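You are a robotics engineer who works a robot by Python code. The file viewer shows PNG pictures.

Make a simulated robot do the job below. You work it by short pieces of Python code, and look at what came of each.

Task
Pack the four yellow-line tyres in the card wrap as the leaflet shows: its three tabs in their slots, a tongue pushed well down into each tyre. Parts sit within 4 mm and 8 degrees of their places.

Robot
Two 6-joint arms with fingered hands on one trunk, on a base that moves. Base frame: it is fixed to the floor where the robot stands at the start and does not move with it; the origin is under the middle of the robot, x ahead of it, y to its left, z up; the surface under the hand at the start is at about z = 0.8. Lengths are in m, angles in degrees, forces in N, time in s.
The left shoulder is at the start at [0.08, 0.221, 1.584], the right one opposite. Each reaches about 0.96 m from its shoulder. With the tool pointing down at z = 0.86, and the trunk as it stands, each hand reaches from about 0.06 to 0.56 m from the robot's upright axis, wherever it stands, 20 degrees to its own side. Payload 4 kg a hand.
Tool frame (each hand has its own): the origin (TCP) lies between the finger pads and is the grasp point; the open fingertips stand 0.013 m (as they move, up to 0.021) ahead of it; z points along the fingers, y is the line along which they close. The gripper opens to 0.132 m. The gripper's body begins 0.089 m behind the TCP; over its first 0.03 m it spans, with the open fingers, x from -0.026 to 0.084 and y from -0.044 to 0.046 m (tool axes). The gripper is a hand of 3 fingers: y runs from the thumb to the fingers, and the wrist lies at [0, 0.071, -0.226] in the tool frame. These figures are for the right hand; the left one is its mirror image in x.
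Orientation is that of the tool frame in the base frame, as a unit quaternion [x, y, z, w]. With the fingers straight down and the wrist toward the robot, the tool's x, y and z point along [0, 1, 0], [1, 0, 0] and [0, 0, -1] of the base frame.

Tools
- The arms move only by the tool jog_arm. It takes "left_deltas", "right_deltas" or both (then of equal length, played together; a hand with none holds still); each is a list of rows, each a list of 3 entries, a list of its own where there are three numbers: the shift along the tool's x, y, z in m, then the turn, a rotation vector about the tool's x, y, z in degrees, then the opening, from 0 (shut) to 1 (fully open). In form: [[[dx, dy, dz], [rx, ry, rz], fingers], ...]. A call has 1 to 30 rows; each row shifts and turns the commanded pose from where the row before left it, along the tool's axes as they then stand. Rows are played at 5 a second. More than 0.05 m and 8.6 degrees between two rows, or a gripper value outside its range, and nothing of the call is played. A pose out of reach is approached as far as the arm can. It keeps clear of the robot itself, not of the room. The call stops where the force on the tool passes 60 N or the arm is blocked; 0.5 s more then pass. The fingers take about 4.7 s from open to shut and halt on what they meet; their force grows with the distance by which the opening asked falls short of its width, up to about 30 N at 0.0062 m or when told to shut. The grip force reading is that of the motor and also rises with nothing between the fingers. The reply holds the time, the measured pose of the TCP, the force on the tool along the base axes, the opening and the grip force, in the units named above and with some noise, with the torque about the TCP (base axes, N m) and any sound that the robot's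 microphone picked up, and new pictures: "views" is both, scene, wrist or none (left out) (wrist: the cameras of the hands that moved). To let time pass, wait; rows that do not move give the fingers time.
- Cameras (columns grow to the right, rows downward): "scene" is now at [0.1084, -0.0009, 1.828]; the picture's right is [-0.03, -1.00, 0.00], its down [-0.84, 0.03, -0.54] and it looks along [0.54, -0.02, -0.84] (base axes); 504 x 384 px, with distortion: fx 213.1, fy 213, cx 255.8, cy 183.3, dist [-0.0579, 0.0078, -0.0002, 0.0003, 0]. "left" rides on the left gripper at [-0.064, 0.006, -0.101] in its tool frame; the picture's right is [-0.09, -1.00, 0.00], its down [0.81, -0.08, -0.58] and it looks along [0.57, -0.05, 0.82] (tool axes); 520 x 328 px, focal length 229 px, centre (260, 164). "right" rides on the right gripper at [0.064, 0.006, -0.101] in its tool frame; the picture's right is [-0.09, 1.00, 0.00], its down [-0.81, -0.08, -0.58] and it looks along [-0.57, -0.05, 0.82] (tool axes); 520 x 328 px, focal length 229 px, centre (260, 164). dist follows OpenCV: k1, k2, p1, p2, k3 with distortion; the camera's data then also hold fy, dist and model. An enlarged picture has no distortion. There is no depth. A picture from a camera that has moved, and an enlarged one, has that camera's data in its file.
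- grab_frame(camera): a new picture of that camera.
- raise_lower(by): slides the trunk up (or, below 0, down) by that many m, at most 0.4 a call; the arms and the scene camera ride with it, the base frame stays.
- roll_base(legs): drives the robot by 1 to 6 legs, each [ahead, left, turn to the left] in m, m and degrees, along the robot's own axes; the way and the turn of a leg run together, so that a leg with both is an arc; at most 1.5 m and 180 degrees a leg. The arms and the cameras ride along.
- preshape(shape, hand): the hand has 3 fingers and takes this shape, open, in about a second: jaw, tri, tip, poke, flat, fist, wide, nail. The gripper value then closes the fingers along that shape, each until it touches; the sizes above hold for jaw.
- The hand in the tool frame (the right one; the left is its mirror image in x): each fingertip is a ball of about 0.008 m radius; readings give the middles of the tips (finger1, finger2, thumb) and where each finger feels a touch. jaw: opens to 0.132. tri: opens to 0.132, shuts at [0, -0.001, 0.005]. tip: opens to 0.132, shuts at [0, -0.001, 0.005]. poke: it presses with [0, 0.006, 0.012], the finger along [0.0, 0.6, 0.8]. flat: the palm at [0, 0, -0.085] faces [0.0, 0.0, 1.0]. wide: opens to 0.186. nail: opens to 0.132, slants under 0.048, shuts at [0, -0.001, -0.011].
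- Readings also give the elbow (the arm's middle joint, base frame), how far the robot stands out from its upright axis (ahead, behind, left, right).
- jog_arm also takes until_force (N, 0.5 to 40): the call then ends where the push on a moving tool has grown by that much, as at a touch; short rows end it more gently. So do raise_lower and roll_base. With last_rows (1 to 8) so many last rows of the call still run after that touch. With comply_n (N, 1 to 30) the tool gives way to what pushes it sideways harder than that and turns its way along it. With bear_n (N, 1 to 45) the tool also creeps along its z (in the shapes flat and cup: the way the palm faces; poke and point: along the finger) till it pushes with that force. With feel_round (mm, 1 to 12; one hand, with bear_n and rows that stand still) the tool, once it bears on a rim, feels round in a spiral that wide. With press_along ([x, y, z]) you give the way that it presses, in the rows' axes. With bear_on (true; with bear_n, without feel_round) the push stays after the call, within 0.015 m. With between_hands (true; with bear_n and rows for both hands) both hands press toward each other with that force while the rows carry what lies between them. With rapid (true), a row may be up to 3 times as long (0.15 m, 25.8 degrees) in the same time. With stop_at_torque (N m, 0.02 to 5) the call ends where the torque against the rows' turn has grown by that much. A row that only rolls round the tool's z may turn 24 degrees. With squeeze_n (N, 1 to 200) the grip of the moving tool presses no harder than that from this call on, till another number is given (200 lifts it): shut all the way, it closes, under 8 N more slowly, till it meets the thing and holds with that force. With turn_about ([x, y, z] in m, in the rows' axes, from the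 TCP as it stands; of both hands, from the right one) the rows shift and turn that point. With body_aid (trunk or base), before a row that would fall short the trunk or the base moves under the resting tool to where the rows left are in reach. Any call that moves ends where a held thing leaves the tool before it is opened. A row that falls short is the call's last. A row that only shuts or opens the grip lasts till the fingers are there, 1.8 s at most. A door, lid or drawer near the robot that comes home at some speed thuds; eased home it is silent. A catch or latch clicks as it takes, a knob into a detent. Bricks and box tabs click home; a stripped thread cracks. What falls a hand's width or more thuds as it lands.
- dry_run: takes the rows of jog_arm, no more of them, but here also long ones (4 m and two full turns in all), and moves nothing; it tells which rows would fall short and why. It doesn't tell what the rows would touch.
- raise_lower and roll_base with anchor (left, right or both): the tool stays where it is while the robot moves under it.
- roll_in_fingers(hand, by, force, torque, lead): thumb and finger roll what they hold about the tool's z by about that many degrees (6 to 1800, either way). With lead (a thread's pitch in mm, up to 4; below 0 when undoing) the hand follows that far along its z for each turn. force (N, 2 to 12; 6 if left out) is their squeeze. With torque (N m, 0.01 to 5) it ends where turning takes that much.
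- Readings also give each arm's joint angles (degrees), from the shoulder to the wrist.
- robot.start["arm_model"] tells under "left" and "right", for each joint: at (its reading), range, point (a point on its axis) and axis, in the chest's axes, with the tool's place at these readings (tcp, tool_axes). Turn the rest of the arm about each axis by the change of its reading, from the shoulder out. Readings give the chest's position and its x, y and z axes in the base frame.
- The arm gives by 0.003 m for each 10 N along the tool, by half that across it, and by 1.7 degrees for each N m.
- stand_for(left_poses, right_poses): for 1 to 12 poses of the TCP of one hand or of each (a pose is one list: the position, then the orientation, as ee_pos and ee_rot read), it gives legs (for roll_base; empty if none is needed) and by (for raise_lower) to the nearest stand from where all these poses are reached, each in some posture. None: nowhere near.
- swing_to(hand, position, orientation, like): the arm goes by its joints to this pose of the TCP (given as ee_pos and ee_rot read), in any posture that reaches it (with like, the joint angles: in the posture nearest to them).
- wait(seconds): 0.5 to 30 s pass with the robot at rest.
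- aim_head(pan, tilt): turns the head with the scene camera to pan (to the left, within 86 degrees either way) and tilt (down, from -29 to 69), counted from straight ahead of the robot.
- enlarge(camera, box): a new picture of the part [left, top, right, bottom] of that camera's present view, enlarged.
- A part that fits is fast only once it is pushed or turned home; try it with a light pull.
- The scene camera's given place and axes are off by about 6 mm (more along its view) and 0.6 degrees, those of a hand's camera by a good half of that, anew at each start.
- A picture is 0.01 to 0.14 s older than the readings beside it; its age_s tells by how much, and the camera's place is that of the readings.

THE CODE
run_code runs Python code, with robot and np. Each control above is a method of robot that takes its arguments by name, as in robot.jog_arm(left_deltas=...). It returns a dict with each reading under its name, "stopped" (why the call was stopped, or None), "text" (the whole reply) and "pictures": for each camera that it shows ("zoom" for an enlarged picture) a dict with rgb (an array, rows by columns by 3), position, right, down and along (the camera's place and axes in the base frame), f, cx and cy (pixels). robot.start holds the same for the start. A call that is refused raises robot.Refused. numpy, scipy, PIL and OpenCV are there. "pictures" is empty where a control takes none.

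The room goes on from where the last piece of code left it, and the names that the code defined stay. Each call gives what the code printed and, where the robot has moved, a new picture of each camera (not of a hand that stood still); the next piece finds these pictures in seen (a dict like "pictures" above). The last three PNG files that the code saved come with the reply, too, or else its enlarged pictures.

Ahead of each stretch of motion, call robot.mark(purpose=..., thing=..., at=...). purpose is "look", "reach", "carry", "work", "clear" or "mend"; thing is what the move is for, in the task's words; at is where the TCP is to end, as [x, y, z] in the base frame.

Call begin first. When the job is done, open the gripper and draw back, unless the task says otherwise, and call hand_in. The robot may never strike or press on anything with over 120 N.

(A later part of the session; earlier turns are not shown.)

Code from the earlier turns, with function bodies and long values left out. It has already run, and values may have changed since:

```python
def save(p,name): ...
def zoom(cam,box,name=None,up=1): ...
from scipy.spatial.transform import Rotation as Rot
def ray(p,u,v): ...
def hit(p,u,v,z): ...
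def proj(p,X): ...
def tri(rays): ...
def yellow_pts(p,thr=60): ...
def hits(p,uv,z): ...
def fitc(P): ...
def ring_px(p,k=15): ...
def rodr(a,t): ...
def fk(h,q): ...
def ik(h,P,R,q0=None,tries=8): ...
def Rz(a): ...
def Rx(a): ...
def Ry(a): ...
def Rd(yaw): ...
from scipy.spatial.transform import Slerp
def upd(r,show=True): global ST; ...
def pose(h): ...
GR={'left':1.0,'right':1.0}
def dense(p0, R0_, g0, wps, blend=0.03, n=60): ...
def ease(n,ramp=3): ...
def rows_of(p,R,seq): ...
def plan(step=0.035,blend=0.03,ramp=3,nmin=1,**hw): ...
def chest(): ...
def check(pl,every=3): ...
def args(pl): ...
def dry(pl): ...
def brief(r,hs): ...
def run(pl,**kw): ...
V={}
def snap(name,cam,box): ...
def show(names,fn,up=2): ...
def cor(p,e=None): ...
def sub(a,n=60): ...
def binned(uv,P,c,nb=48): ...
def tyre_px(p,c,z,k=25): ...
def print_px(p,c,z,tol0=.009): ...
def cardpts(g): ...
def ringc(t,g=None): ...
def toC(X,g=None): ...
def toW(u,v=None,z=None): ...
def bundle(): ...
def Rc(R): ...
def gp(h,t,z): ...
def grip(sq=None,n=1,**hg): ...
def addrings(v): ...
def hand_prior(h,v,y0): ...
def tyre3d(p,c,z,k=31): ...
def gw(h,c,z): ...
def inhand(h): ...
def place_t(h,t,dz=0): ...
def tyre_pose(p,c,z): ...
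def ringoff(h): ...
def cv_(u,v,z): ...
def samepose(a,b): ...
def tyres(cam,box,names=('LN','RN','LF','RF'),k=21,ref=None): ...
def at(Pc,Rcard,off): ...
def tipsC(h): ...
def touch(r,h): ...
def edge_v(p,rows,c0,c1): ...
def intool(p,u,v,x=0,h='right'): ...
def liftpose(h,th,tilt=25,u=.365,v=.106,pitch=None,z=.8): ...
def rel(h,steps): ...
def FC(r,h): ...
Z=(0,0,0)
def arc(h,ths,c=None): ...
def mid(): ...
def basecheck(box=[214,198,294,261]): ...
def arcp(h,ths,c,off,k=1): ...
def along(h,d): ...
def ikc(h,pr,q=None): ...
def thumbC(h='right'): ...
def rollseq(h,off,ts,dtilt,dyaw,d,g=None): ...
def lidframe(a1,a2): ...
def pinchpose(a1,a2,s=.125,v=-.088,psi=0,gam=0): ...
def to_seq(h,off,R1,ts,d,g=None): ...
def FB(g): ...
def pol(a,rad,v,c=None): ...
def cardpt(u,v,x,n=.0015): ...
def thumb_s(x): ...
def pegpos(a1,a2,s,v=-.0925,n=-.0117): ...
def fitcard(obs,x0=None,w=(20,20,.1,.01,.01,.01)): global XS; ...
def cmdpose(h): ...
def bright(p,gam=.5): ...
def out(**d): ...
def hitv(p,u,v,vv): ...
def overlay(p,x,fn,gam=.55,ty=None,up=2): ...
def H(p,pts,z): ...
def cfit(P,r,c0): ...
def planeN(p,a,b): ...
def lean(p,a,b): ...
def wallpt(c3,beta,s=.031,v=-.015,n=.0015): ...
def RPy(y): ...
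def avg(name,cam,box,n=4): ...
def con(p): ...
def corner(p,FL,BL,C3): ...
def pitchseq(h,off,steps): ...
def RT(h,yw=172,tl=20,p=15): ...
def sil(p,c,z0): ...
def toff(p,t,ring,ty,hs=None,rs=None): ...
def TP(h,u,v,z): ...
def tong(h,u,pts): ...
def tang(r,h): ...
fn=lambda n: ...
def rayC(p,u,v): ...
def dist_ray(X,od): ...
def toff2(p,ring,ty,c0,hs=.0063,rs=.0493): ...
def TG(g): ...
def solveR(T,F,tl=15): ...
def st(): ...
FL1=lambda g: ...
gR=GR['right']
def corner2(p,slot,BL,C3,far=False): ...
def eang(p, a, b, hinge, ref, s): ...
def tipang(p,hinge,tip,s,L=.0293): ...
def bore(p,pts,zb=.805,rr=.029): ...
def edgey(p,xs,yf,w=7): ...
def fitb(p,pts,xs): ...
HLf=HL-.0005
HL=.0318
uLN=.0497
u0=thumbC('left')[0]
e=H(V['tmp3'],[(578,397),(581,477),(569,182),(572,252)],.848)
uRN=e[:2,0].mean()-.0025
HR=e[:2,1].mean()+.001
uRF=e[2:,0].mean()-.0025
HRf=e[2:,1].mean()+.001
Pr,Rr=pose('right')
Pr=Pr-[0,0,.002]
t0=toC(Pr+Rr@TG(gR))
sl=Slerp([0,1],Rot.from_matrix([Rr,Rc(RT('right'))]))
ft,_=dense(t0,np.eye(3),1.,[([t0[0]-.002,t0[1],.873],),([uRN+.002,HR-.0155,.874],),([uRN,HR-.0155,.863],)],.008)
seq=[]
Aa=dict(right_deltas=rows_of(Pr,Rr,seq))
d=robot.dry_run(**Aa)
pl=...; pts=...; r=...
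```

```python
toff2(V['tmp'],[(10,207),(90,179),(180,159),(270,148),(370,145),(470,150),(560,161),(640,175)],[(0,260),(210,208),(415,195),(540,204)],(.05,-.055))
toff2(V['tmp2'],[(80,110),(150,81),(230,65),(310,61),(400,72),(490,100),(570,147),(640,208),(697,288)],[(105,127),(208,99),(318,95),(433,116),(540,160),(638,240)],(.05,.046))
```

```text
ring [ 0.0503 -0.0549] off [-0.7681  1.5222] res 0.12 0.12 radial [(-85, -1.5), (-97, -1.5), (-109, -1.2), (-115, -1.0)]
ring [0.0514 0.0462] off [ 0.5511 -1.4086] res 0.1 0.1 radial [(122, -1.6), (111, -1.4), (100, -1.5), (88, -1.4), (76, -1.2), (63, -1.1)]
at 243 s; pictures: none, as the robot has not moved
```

```python
t0=thumbC('right');u0=t0[0]
pts=[(u0,t0[1]+.001,t0[2])]*3+[(u0,HR-d,.847-h) for d,h in ((.006,.021),(.010,.019),(.0135,.015),(.016,.009),(.017,.002),(.017,-.006),(.016,-.016))]
vv=HRf-.0155
pts+=[(u0+.006,vv,.872),(u0+.025,vv,.876),(u0+.052,vv,.877),(u0+.079,vv,.876),(uRF-.007,vv,.872),(uRF-.001,vv,.865),(uRF,vv,.858)]
pl=dict(right=[TP('right',*p) for p in pts])
robot.mark(purpose='reach',thing='the far right tongue',at=list(map(float,pl['right'][-1][0])))
r=run(pl);st();tc=tipsC('right')[2]
if abs(tc[0]-uRF)<.005 and abs(tc[1]-vv)<.004:
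    pts=[(uRF+.001,HRf-d,.847-h) for d,h in ((.0155,-.003),(.015,.004),(.014,.010),(.012,.015),(.0095,.019),(.0065,.0205),(.0048,.021))]
    pl=dict(right=[TP('right',*p) for p in pts]);pl['right']+=[pl['right'][-1]]*2
    robot.mark(purpose='work',thing='the far right tongue',at=list(map(float,pl['right'][-1][0])))
    r=run(pl,until_force=8);st();print(r['stopped'],tang(r,'right'))
avg('tmp','right',[0,0,150,95],4);avg('tmp2','left',[440,40,520,100],3);avg('tA','scene',[236,205,276,225],6)
show([bright(V['tmp'],.55)],'a.png');show([bright(V['tmp2'],.55)],'b.png');show([bright(V['tA'],.5)],'c.png')
```

```text
right pos [ 0.6601 -0.0436  0.8812] F [1.2, -1.3, -0.4] T [-0.02, 0.01, 0.0] gap 0.1308 gf 0.0 q [-17.2, -9.4, 0.0, 119.1, 5.3, -81.8, -149.7]
  > left_still pressing with: 6
  > left_touch: [-, -, [-0.0045, -0.0846, 0.0099]]
  > right joints allow a turn about the tool's z of: [60.0, -20.0]
left [[-0.0428, 0.0539, 0.8951], [-0.0398, 0.0312, 0.9019], [0.1025, 0.0493, 0.8578]] F [-1.4146  0.2212  6.9   ]
right [[0.0088, -0.0587, 0.894], [0.0126, -0.0366, 0.9014], [0.1535, -0.0543, 0.8557]] F [ 1.51   -0.9219 -0.4   ]
right pos [ 0.6623 -0.0351  0.8539] F [-0.7, -1.7, 0.6] T [-0.06, -0.02, -0.12] gap 0.1314 gf 0.0 q [-19.3, -9.7, 0.0, 114.7, 3.7, -77.0, -148.0]
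  > left_mean force: [-0.13, 1.09, 6.12]
  > left_still pressing with: 6
  > left_touch: [-, -, [-0.0052, -0.0839, 0.0103]]
  > right_mean force: [-0.36, -1.6, 0.54]
  > right_touch: [-, -, [-0.0065, -0.0755, 0.0053]]
  > right joints allow a turn about the tool's z of: [60.0, -20.0]
left [[-0.0428, 0.0537, 0.8952], [-0.0397, 0.0311, 0.9019], [0.1025, 0.0493, 0.8574]] F [-0.4234  1.0128  6.12  ]
right [[0.0085, -0.0494, 0.8667], [0.0125, -0.0272, 0.8738], [0.1534, -0.047, 0.8288]] F [ 0.0917 -1.6374  0.54  ]
None (array([0.0008, 0.0078, 0.0005]), np.float64(93.61744025895597))
at 249 s; pictures: scene, right, a.png, b.png, c.png
```

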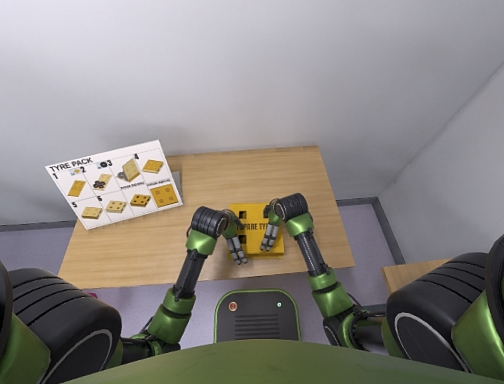

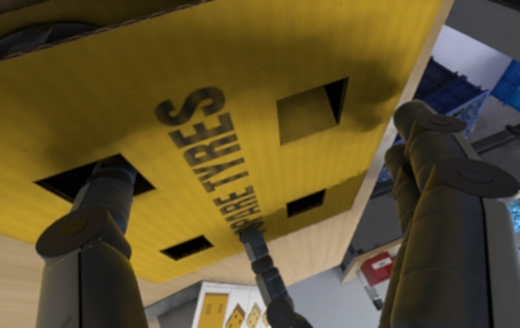

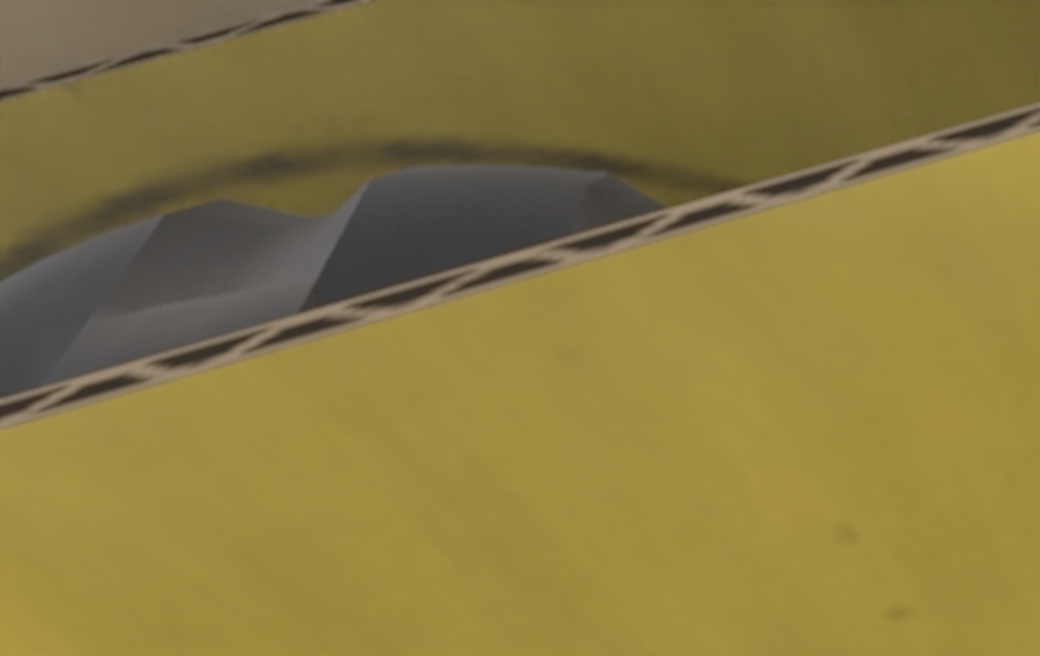

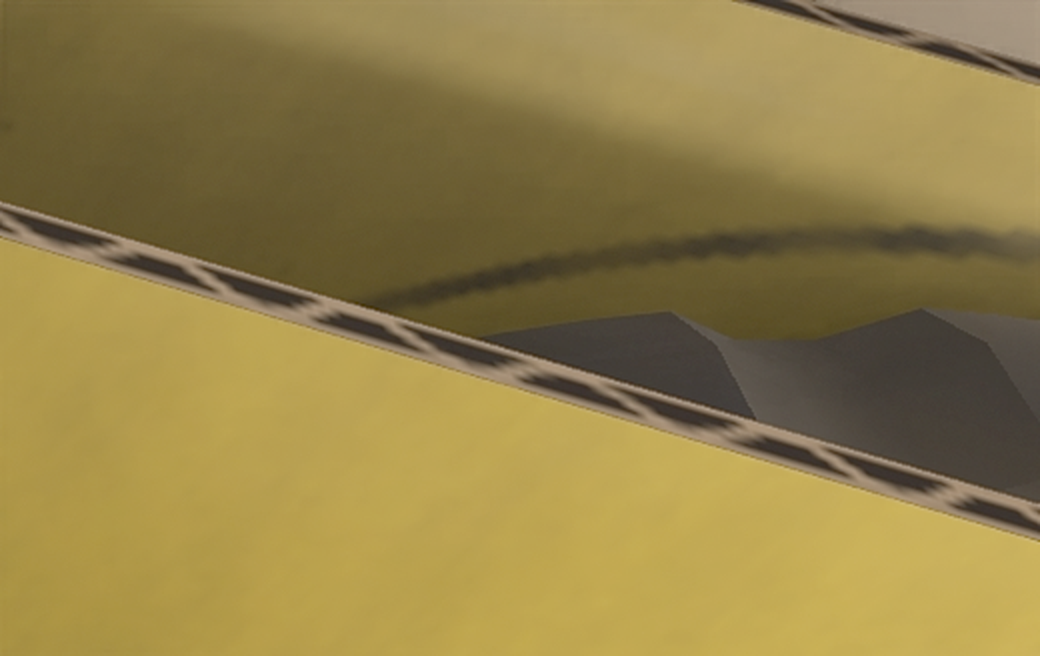

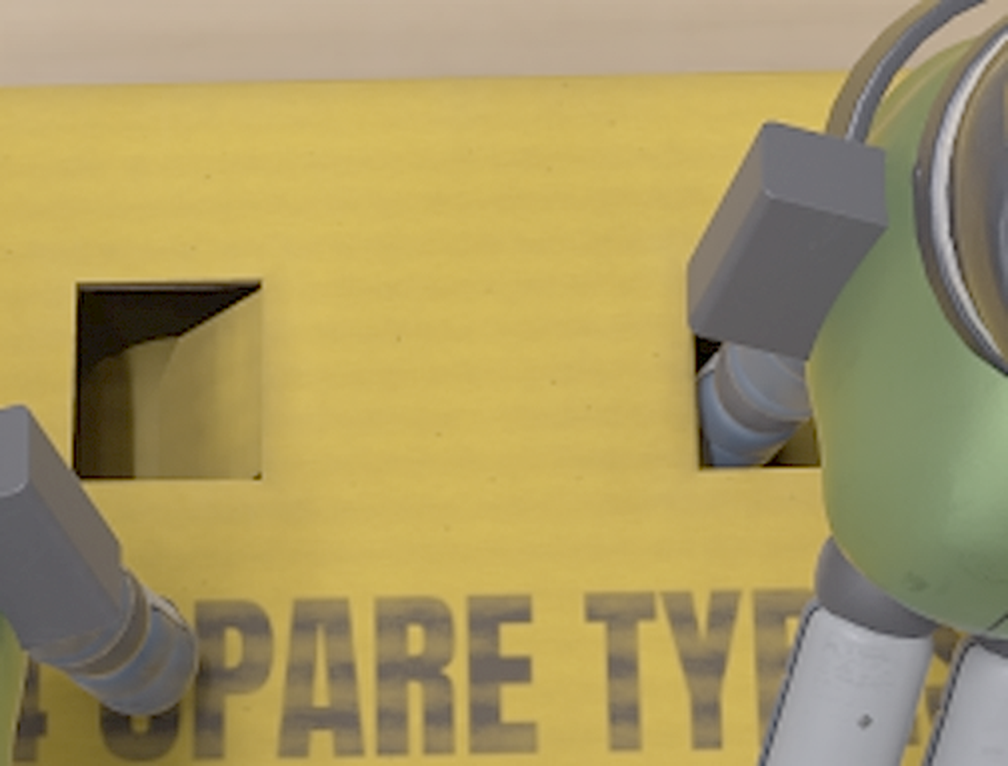

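```python
toff2(V['tmp'],[(20,256),(100,214),(180,186),(280,164),(400,151),(500,152),(600,163),(700,183)],[(0,282),(222,199),(375,177),(605,171)],(.152,-.057))
pl=dict(right=rel('right',[(0,.0013,-.0008),(0,.0013,-.0007),(0,.0010,-.0005)]+[Z]*3))
r=run(pl,until_force=6);st();print(r['stopped'],tang(r,'right'))
avg('tmp','right',[0,0,150,95],4);avg('tmp2','left',[440,40,520,100],3);avg('tA','scene',[236,205,276,225],6)
show([bright(V['tmp'],.55)],'a.png');show([bright(V['tmp2'],.55)],'b.png');show([bright(V['tA'],.5)],'c.png')
```

```text
ring [ 0.1533 -0.0563] off [-2.5752  0.3143] res 0.05 0.31 radial [(-80, -0.6), (-94, -0.4), (-103, -0.1), (-115, 1.1)]
right pos [ 0.6632 -0.0314  0.8513] F [0.1, -2.0, 0.6] T [-0.01, 0.0, -0.2] gap 0.1316 gf 0.1 q [-19.9, -9.5, 0.0, 114.1, 3.4, -76.6, -147.3]
  > left_mean force: [0.02, 1.9, 6.49]
  > left_still pressing with: 6
  > left_touch: [-, -, [-0.0048, -0.0841, 0.0103]]
  > right_mean force: [-0.49, -2.32, 0.57]
  > right_touch: [-, -, [-0.0081, -0.0747, 0.0053]]
  > right joints allow a turn about the tool's z of: [60.0, -20.0]
left [[-0.0429, 0.0541, 0.8953], [-0.0398, 0.0314, 0.902], [0.102, 0.049, 0.8569]] F [-0.5009  1.8329  6.49  ]
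right [[0.0084, -0.0455, 0.8642], [0.0124, -0.0233, 0.8714], [0.1532, -0.0433, 0.8261]] F [ 0.1638 -2.3655  0.57  ]
None (array([0.0002, 0.0093, 0.0012]), np.float64(97.40446376272952))
at 250 s; pictures: scene, right, a.png, b.png, c.png
```

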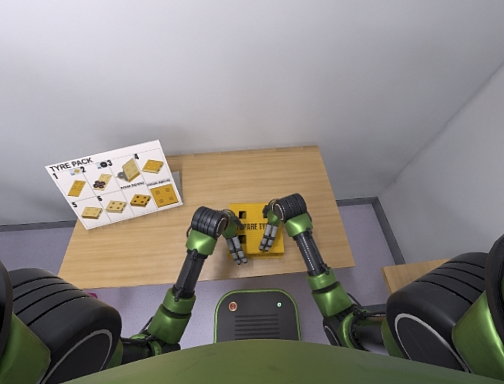

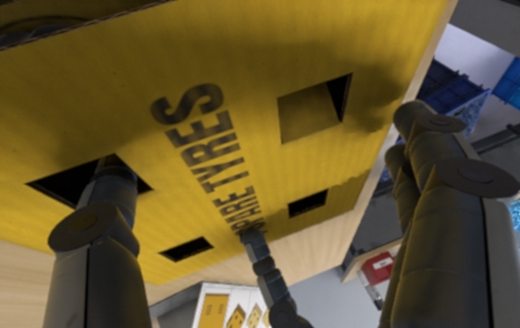

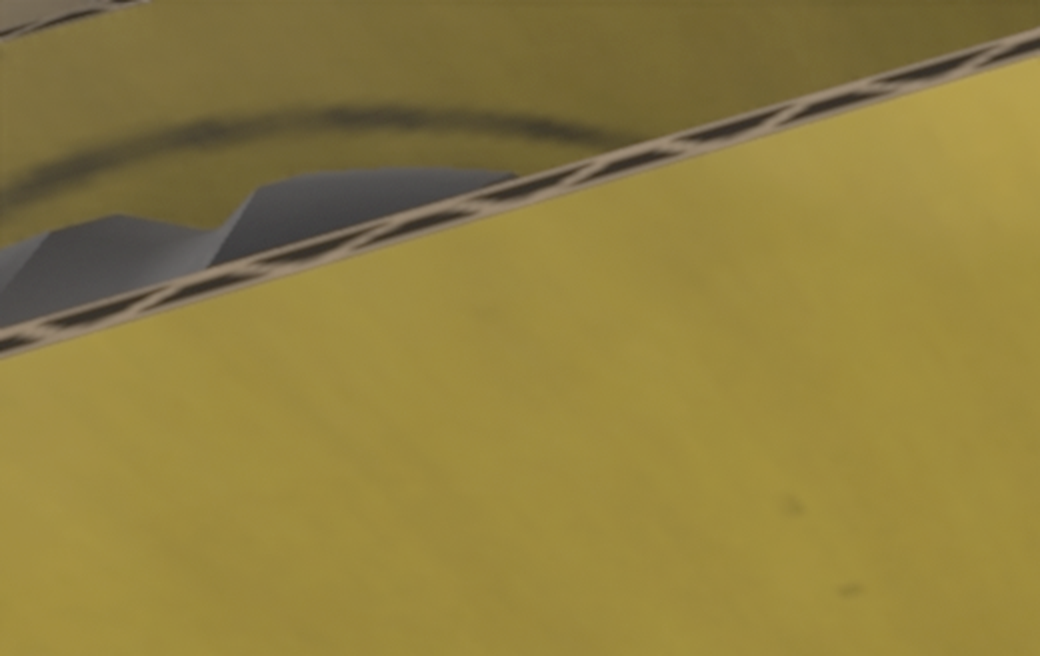

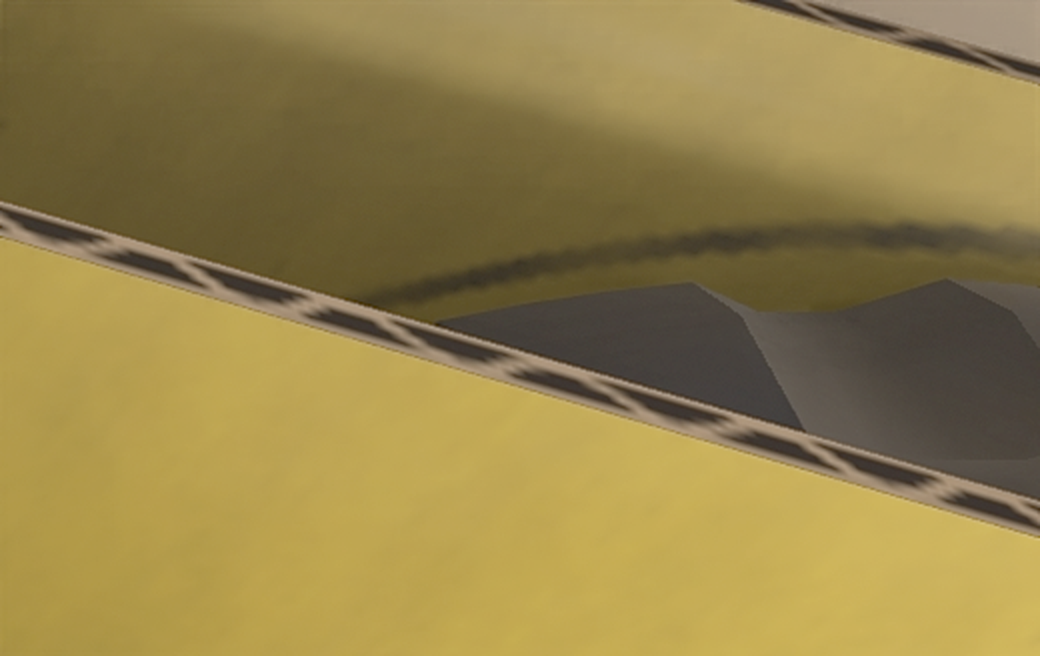

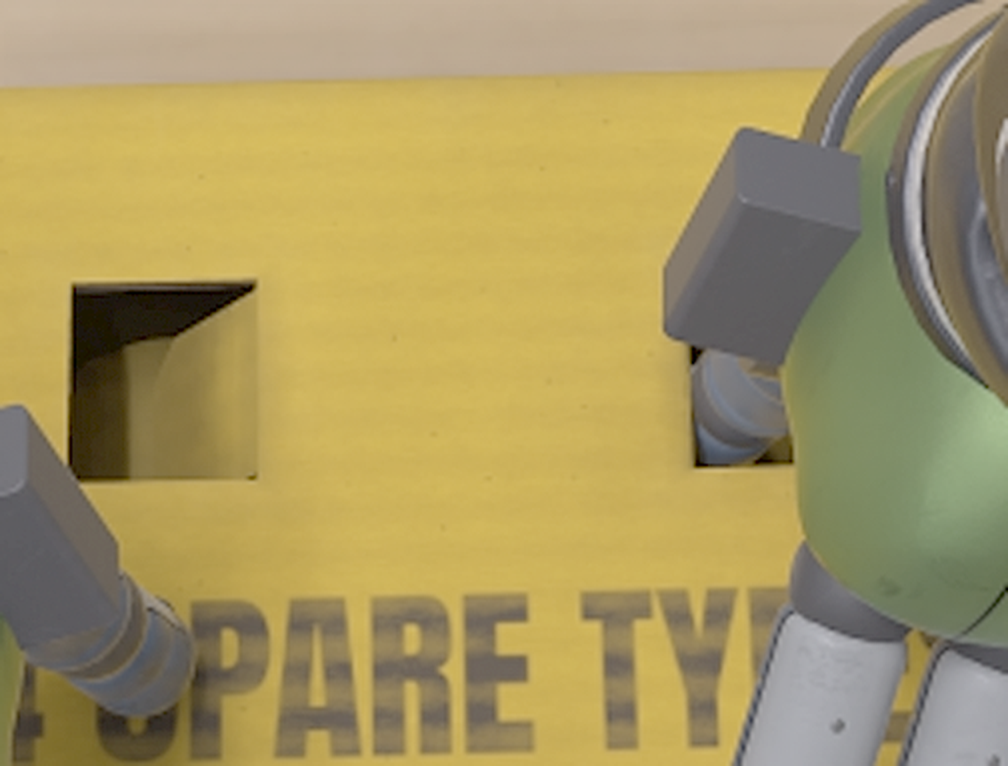

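```python
toff2(V['tmp'],[(15,188),(90,160),(190,134),(280,122),(370,117),(460,121),(550,130),(610,139)],[(0,250),(118,214),(262,185),(512,172)],(.152,-.057))
u0=thumbC('right')[0];HRf+=.0005
pts=[(u0,HRf-d,.847-h) for d,h in ((.0065,.0205),(.010,.019),(.0135,.015),(.016,.009),(.017,.002),(.017,-.006),(.017,-.018))]
pts+=[(u0-.002,-.062,.882),(u0-.008,-.078,.902),(u0-.016,-.102,.920),(u0-.024,-.128,.933),(u0-.031,-.150,.942),(u0-.035,-.164,.947),(u0-.037,-.170,.950)]
pl=dict(right=[TP('right',*p) for p in pts]);d=robot.dry_run(**args(pl));print(d['text'][:60])
if 'every row' in d['text']:
    robot.mark(purpose='clear',thing='the far right tongue',at=list(map(float,pl['right'][-1][0])))
    r=run(pl);st()
avg('tA','scene',[236,205,276,225],6);avg('tB','scene',[236,230,278,251],6);avg('tmp3','scene',[210,190,302,275],3)
show([bright(V['tA'],.5)],'a.png');show([bright(V['tB'],.5)],'b.png');show(['tmp3'],'c.png')
```

```text
ring [ 0.1533 -0.0562] off [-1.3235  1.8609] res 0.07 0.23 radial [(-83, -1.8), (-90, -2.0), (-99, -1.9), (-113, -1.1)]
every row is in reach
right fingertips at the last pose, as 
right pos [ 0.5926 -0.1447  0.9745] F [0.1, 0.5, -0.2] T [-0.04, 0.01, 0.01] gap 0.1316 gf 0.0 q [5.0, -11.7, 0.0, 137.8, 15.5, -101.3, -166.3]
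  > left_still pressing with: 6
  > left_touch: [-, -, [-0.0057, -0.0843, 0.0105]]
  > right joints allow a turn about the tool's z of: [30.0, 0.0]
left [[-0.0429, 0.054, 0.8952], [-0.0398, 0.0313, 0.9019], [0.1024, 0.0492, 0.8575]] F [-0.7953  1.3332  6.8   ]
right [[-0.0284, -0.1746, 0.9873], [-0.0247, -0.1525, 0.9947], [0.1163, -0.1708, 0.9493]] F [-0.0407  0.5083 -0.2   ]
at 254 s; pictures: scene, right, a.png, b.png, c.png
```

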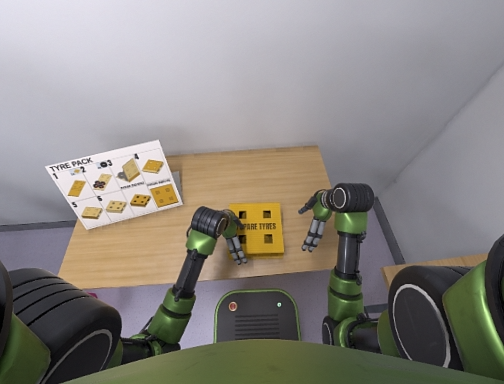

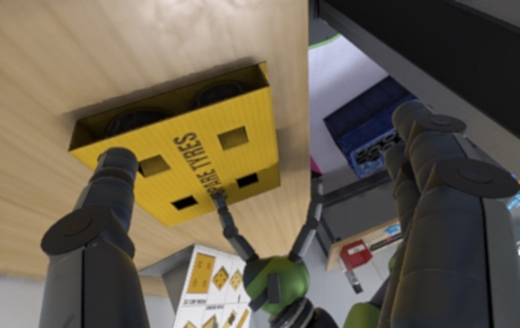

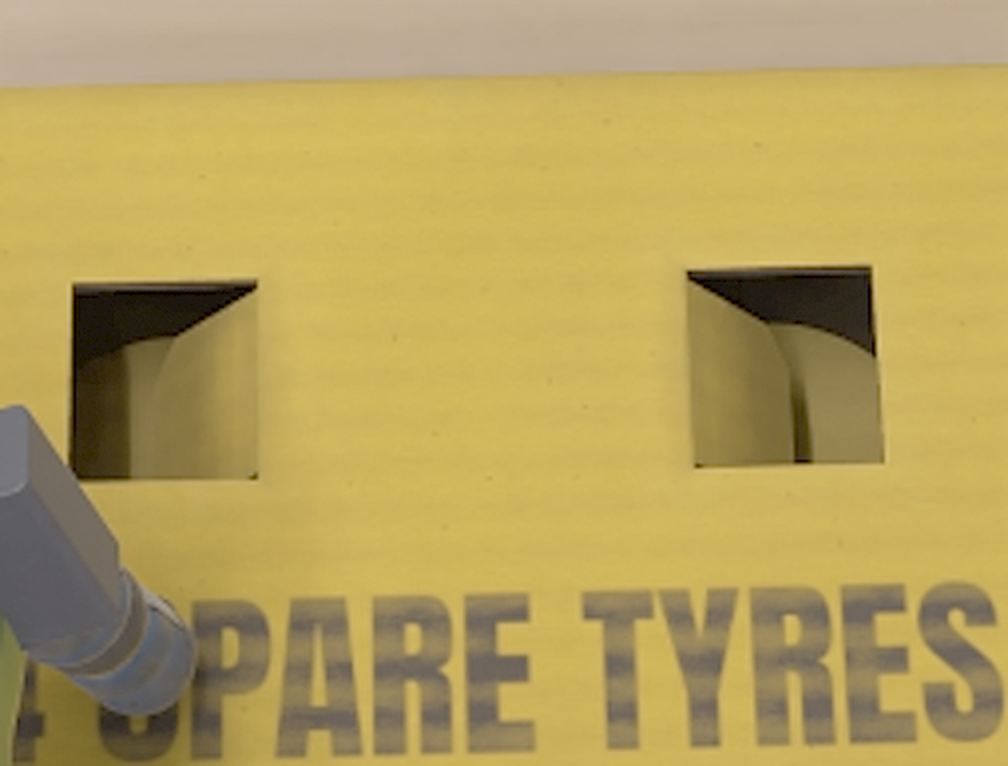

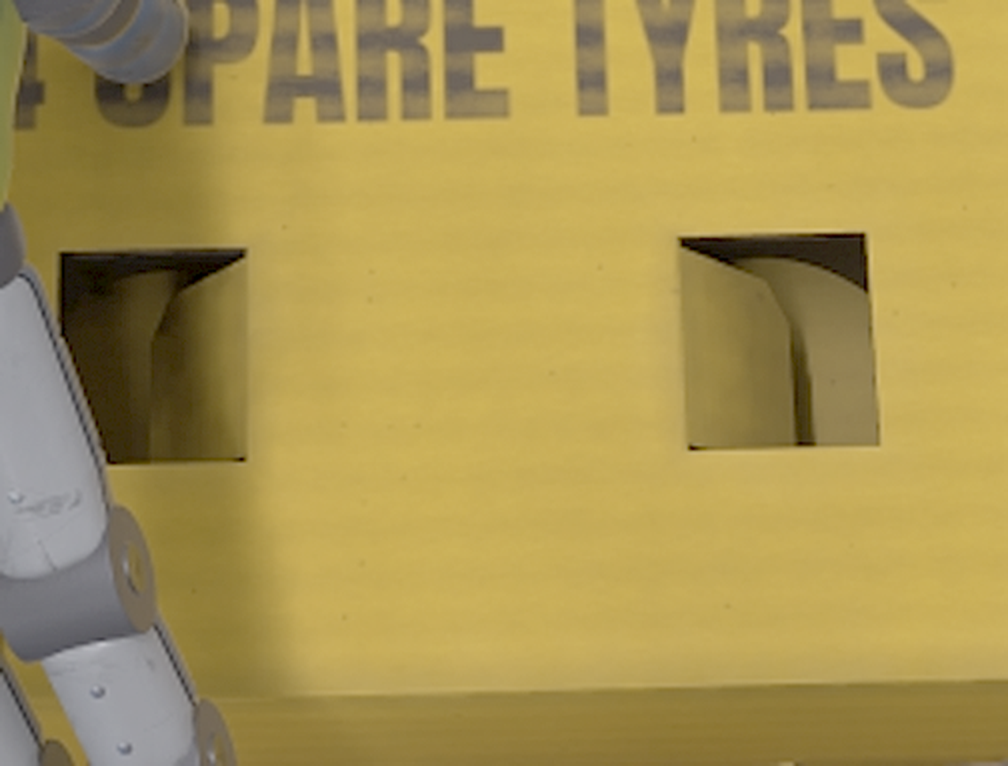

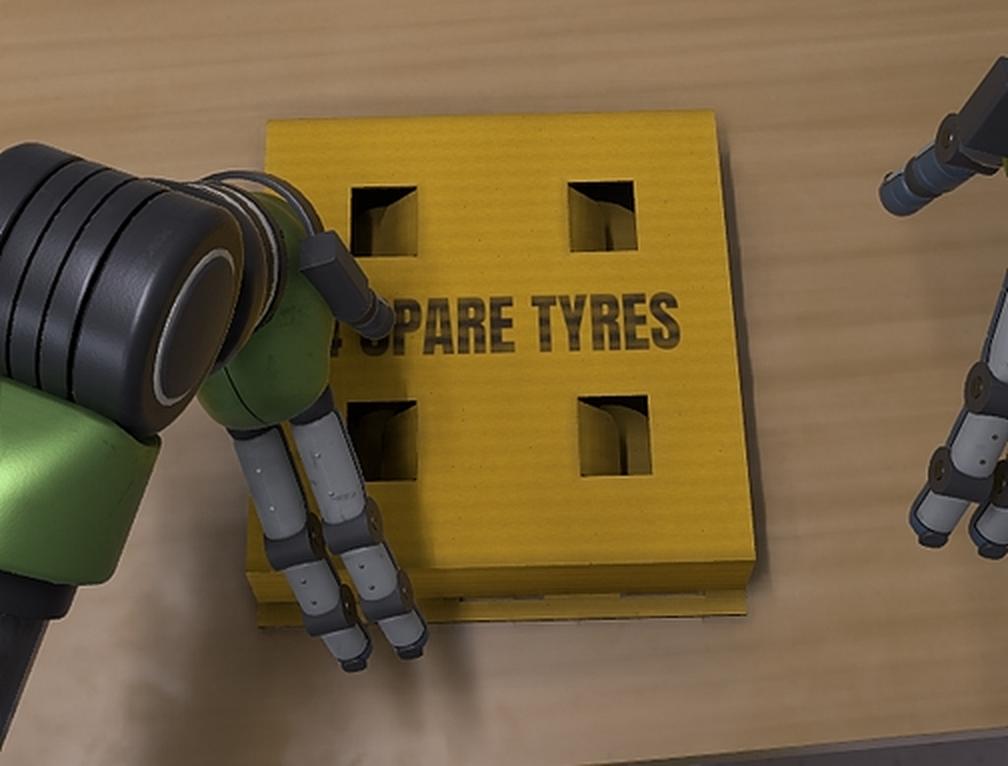

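```python
print('tongues LF',tipang(V['tA'],(257,440),(154,440),1),'RF',tipang(V['tA'],(693,430),(793,430),-1),'LN',tipang(V['tB'],(247,400),(151,400),1),'RN',tipang(V['tB'],(686,400),(794,400),-1))
fc=H(V['tmp3'],[(257,627),(747,615)],.803);o=fc.mean(0);ev=(fc[0]-fc[1])/np.linalg.norm(fc[0]-fc[1]);print(fc)
hf=H(V['tA'],[(258,280),(257,479),(685,269),(694,468)],.8484);hn=H(V['tB'],[(247,249),(246,462),(679,238),(688,451)],.8484)
eu=hf.mean(0)-o;eu/=np.linalg.norm(eu);print('yaw',np.degrees(np.arctan2(eu[1],eu[0])),np.degrees(np.arctan2(-ev[0],ev[1])));M=np.array([eu,[-eu[1],eu[0]]])
print('holes',M@(hf.mean(0)-o),M@(hn.mean(0)-o))
for k,p,pts,xs in (('LF',V['tA'],[(80,368),(105,353),(130,344),(172,336)],np.arange(132,170,3)),('RF',V['tA'],[(775,322),(810,326),(845,338),(873,356)],np.arange(780,868,3)),('LN',V['tB'],[(90,290),(115,278),(145,271),(180,268)],np.arange(112,178,3)),('RN',V['tB'],[(745,258),(785,258),(825,268),(865,292)],np.arange(748,860,3))):
    c,e=fitb(p,pts,xs);print(k,(M@(c+[.001,0]-o)-ringc(k))*1000,e,(M@(bore(p,pts,.8076,.0288)-o)-ringc(k))*1000)
avg('tmp','right',[55,45,295,196],4);show([bright(V['tmp'],.5)],'a.png')
avg('tmp2','scene',[222,246,290,268],4);show([con(V['tmp2'])],'b.png')
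```

```text
tongues LF 54.5 RF 56.0 LN 58.0 RN 53.0
[[-0.0123  0.1019]
 [-0.0128 -0.11  ]]
yaw -0.07203707013750248 -0.1475620274068355
holes [0.168 0.   ] [ 0.066 -0.   ]
LF [ 0.4659 -1.6922] 0.02 [-0.1693 -1.8498]
RF [0.448  2.0343] 0.04 [-0.1025  2.308 ]
LN [ 1.9524 -2.0267] 0.05 [ 1.5286 -2.2728]
RN [1.6167 1.9554] 0.04 [0.9705 2.1477]
at 254 s; pictures: a.png, b.png
```

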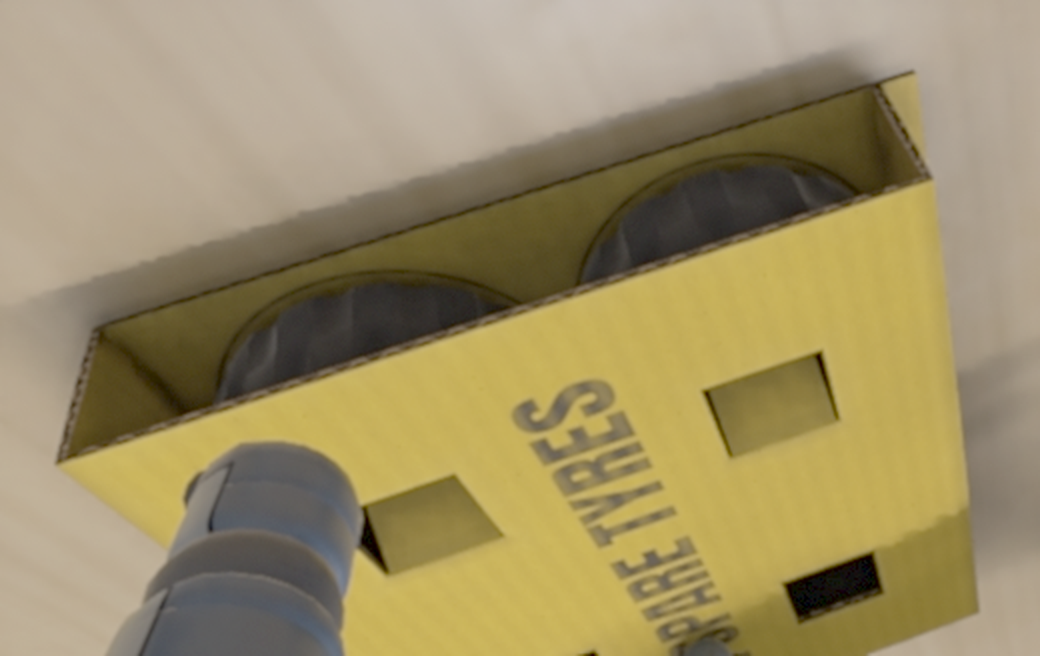

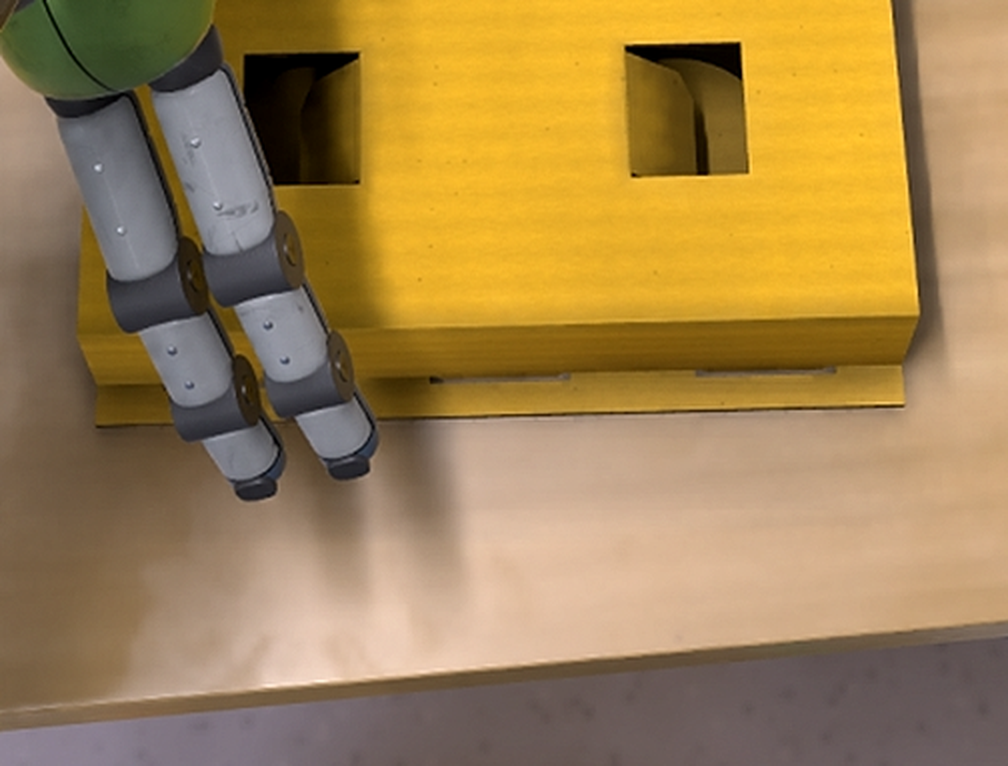

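```python
print('back',lean(V['tmp'],(93,328),(56,463)),'front',lean(V['tmp'],(882,84),(933,177)))
t0=thumbC('left')
pts=[(t0[0],t0[1],.862),(t0[0],t0[1]+.001,.871),(.103,.058,.886),(.105,.072,.904),(.108,.094,.921),(.111,.119,.934),(.114,.141,.943),(.115,.155,.949),(.116,.161,.952)]
pl=dict(left=[TP('left',*p) for p in pts]);d=robot.dry_run(**args(pl));print(d['text'][:60])
if 'every row' in d['text']:
    robot.mark(purpose='clear',thing='the finished tyre pack',at=list(map(float,pl['left'][-1][0])))
    r=run(pl);st()
r=upd(robot.wait(seconds=2));print([l for l in r['text'].split('\n') if 'heard' in l or 'touch' in l])
avg('tmp3','scene',[215,195,297,265],4);avg('tmp','right',[55,45,295,196],3);avg('tmp2','left',[215,40,475,204],3)
show([bright(V['tmp'],.5)],'a.png');show([bright(V['tmp2'],.5)],'b.png');show([bright(V['tmp3'],.7)],'c.png')
```

```text
back 88.07473615744483 front 87.84009400723038
every row is in reach
left fingertips at the last pose, as n
left pos [0.683  0.1693 0.9754] F [0.4, -0.1, 0.6] T [0.02, -0.01, 0.02] gap 0.1315 gf 0.0 q [1.2, -10.0, 0.0, 136.8, 14.0, -102.3, -164.5]
  > left joints allow a turn about the tool's z of: [0.0, -30.0]
left [[-0.0274, 0.1653, 0.9903], [-0.0241, 0.1426, 0.9967], [0.1171, 0.1611, 0.9491]] F [0.4121 0.0133 0.6   ]
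right [[-0.0275, -0.1744, 0.9873], [-0.0237, -0.1523, 0.9947], [0.1172, -0.1706, 0.9489]] F [0.1931 0.7828 0.5   ]
[]
at 259 s; pictures: scene, left, a.png, b.png, c.png
```

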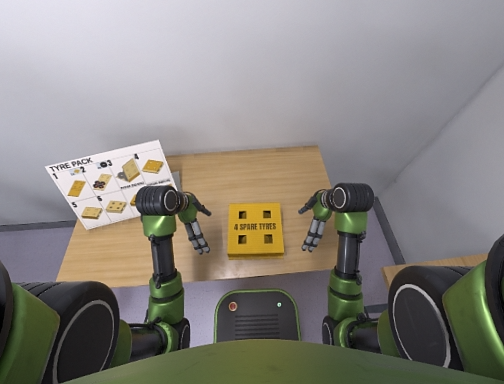

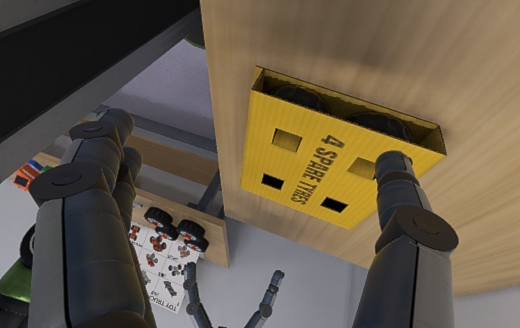

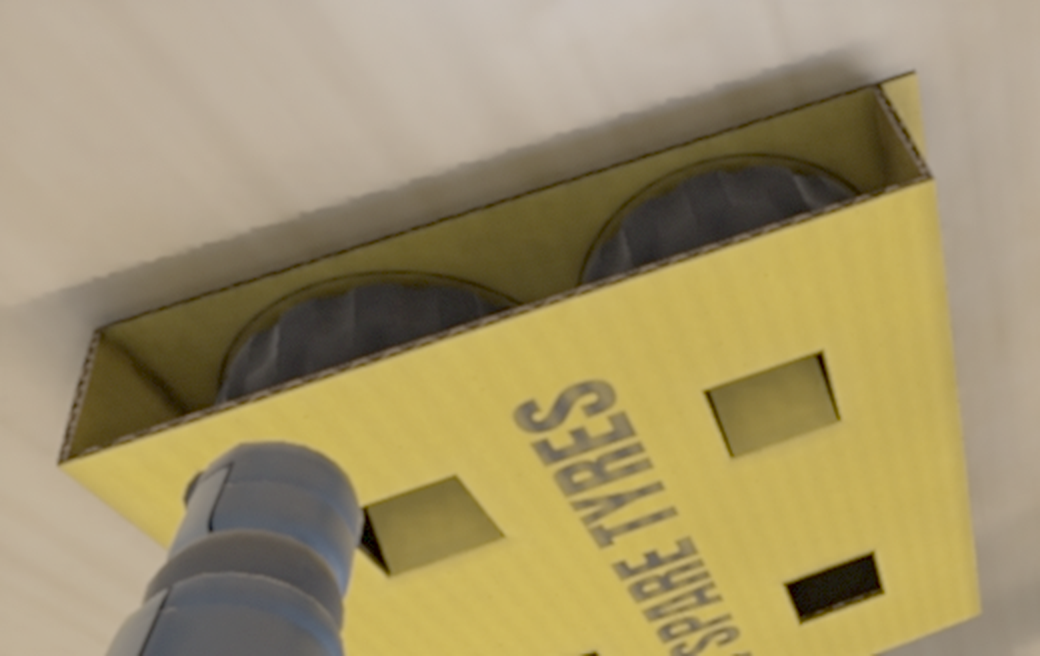

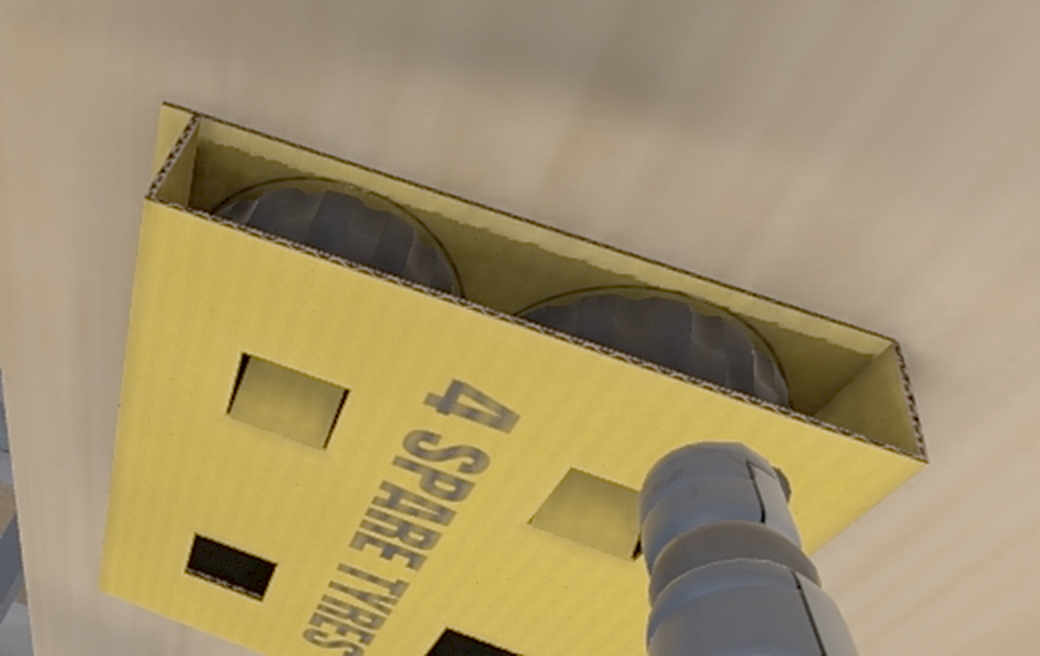

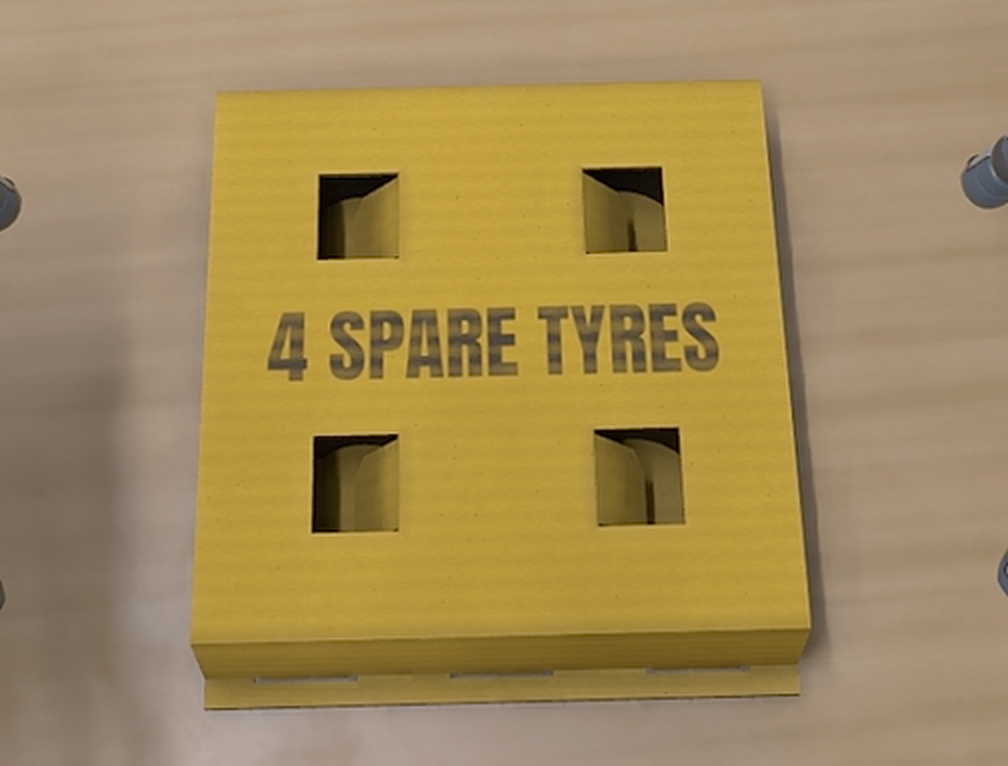

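Request:
hand_in()

```text
Handed in.
```

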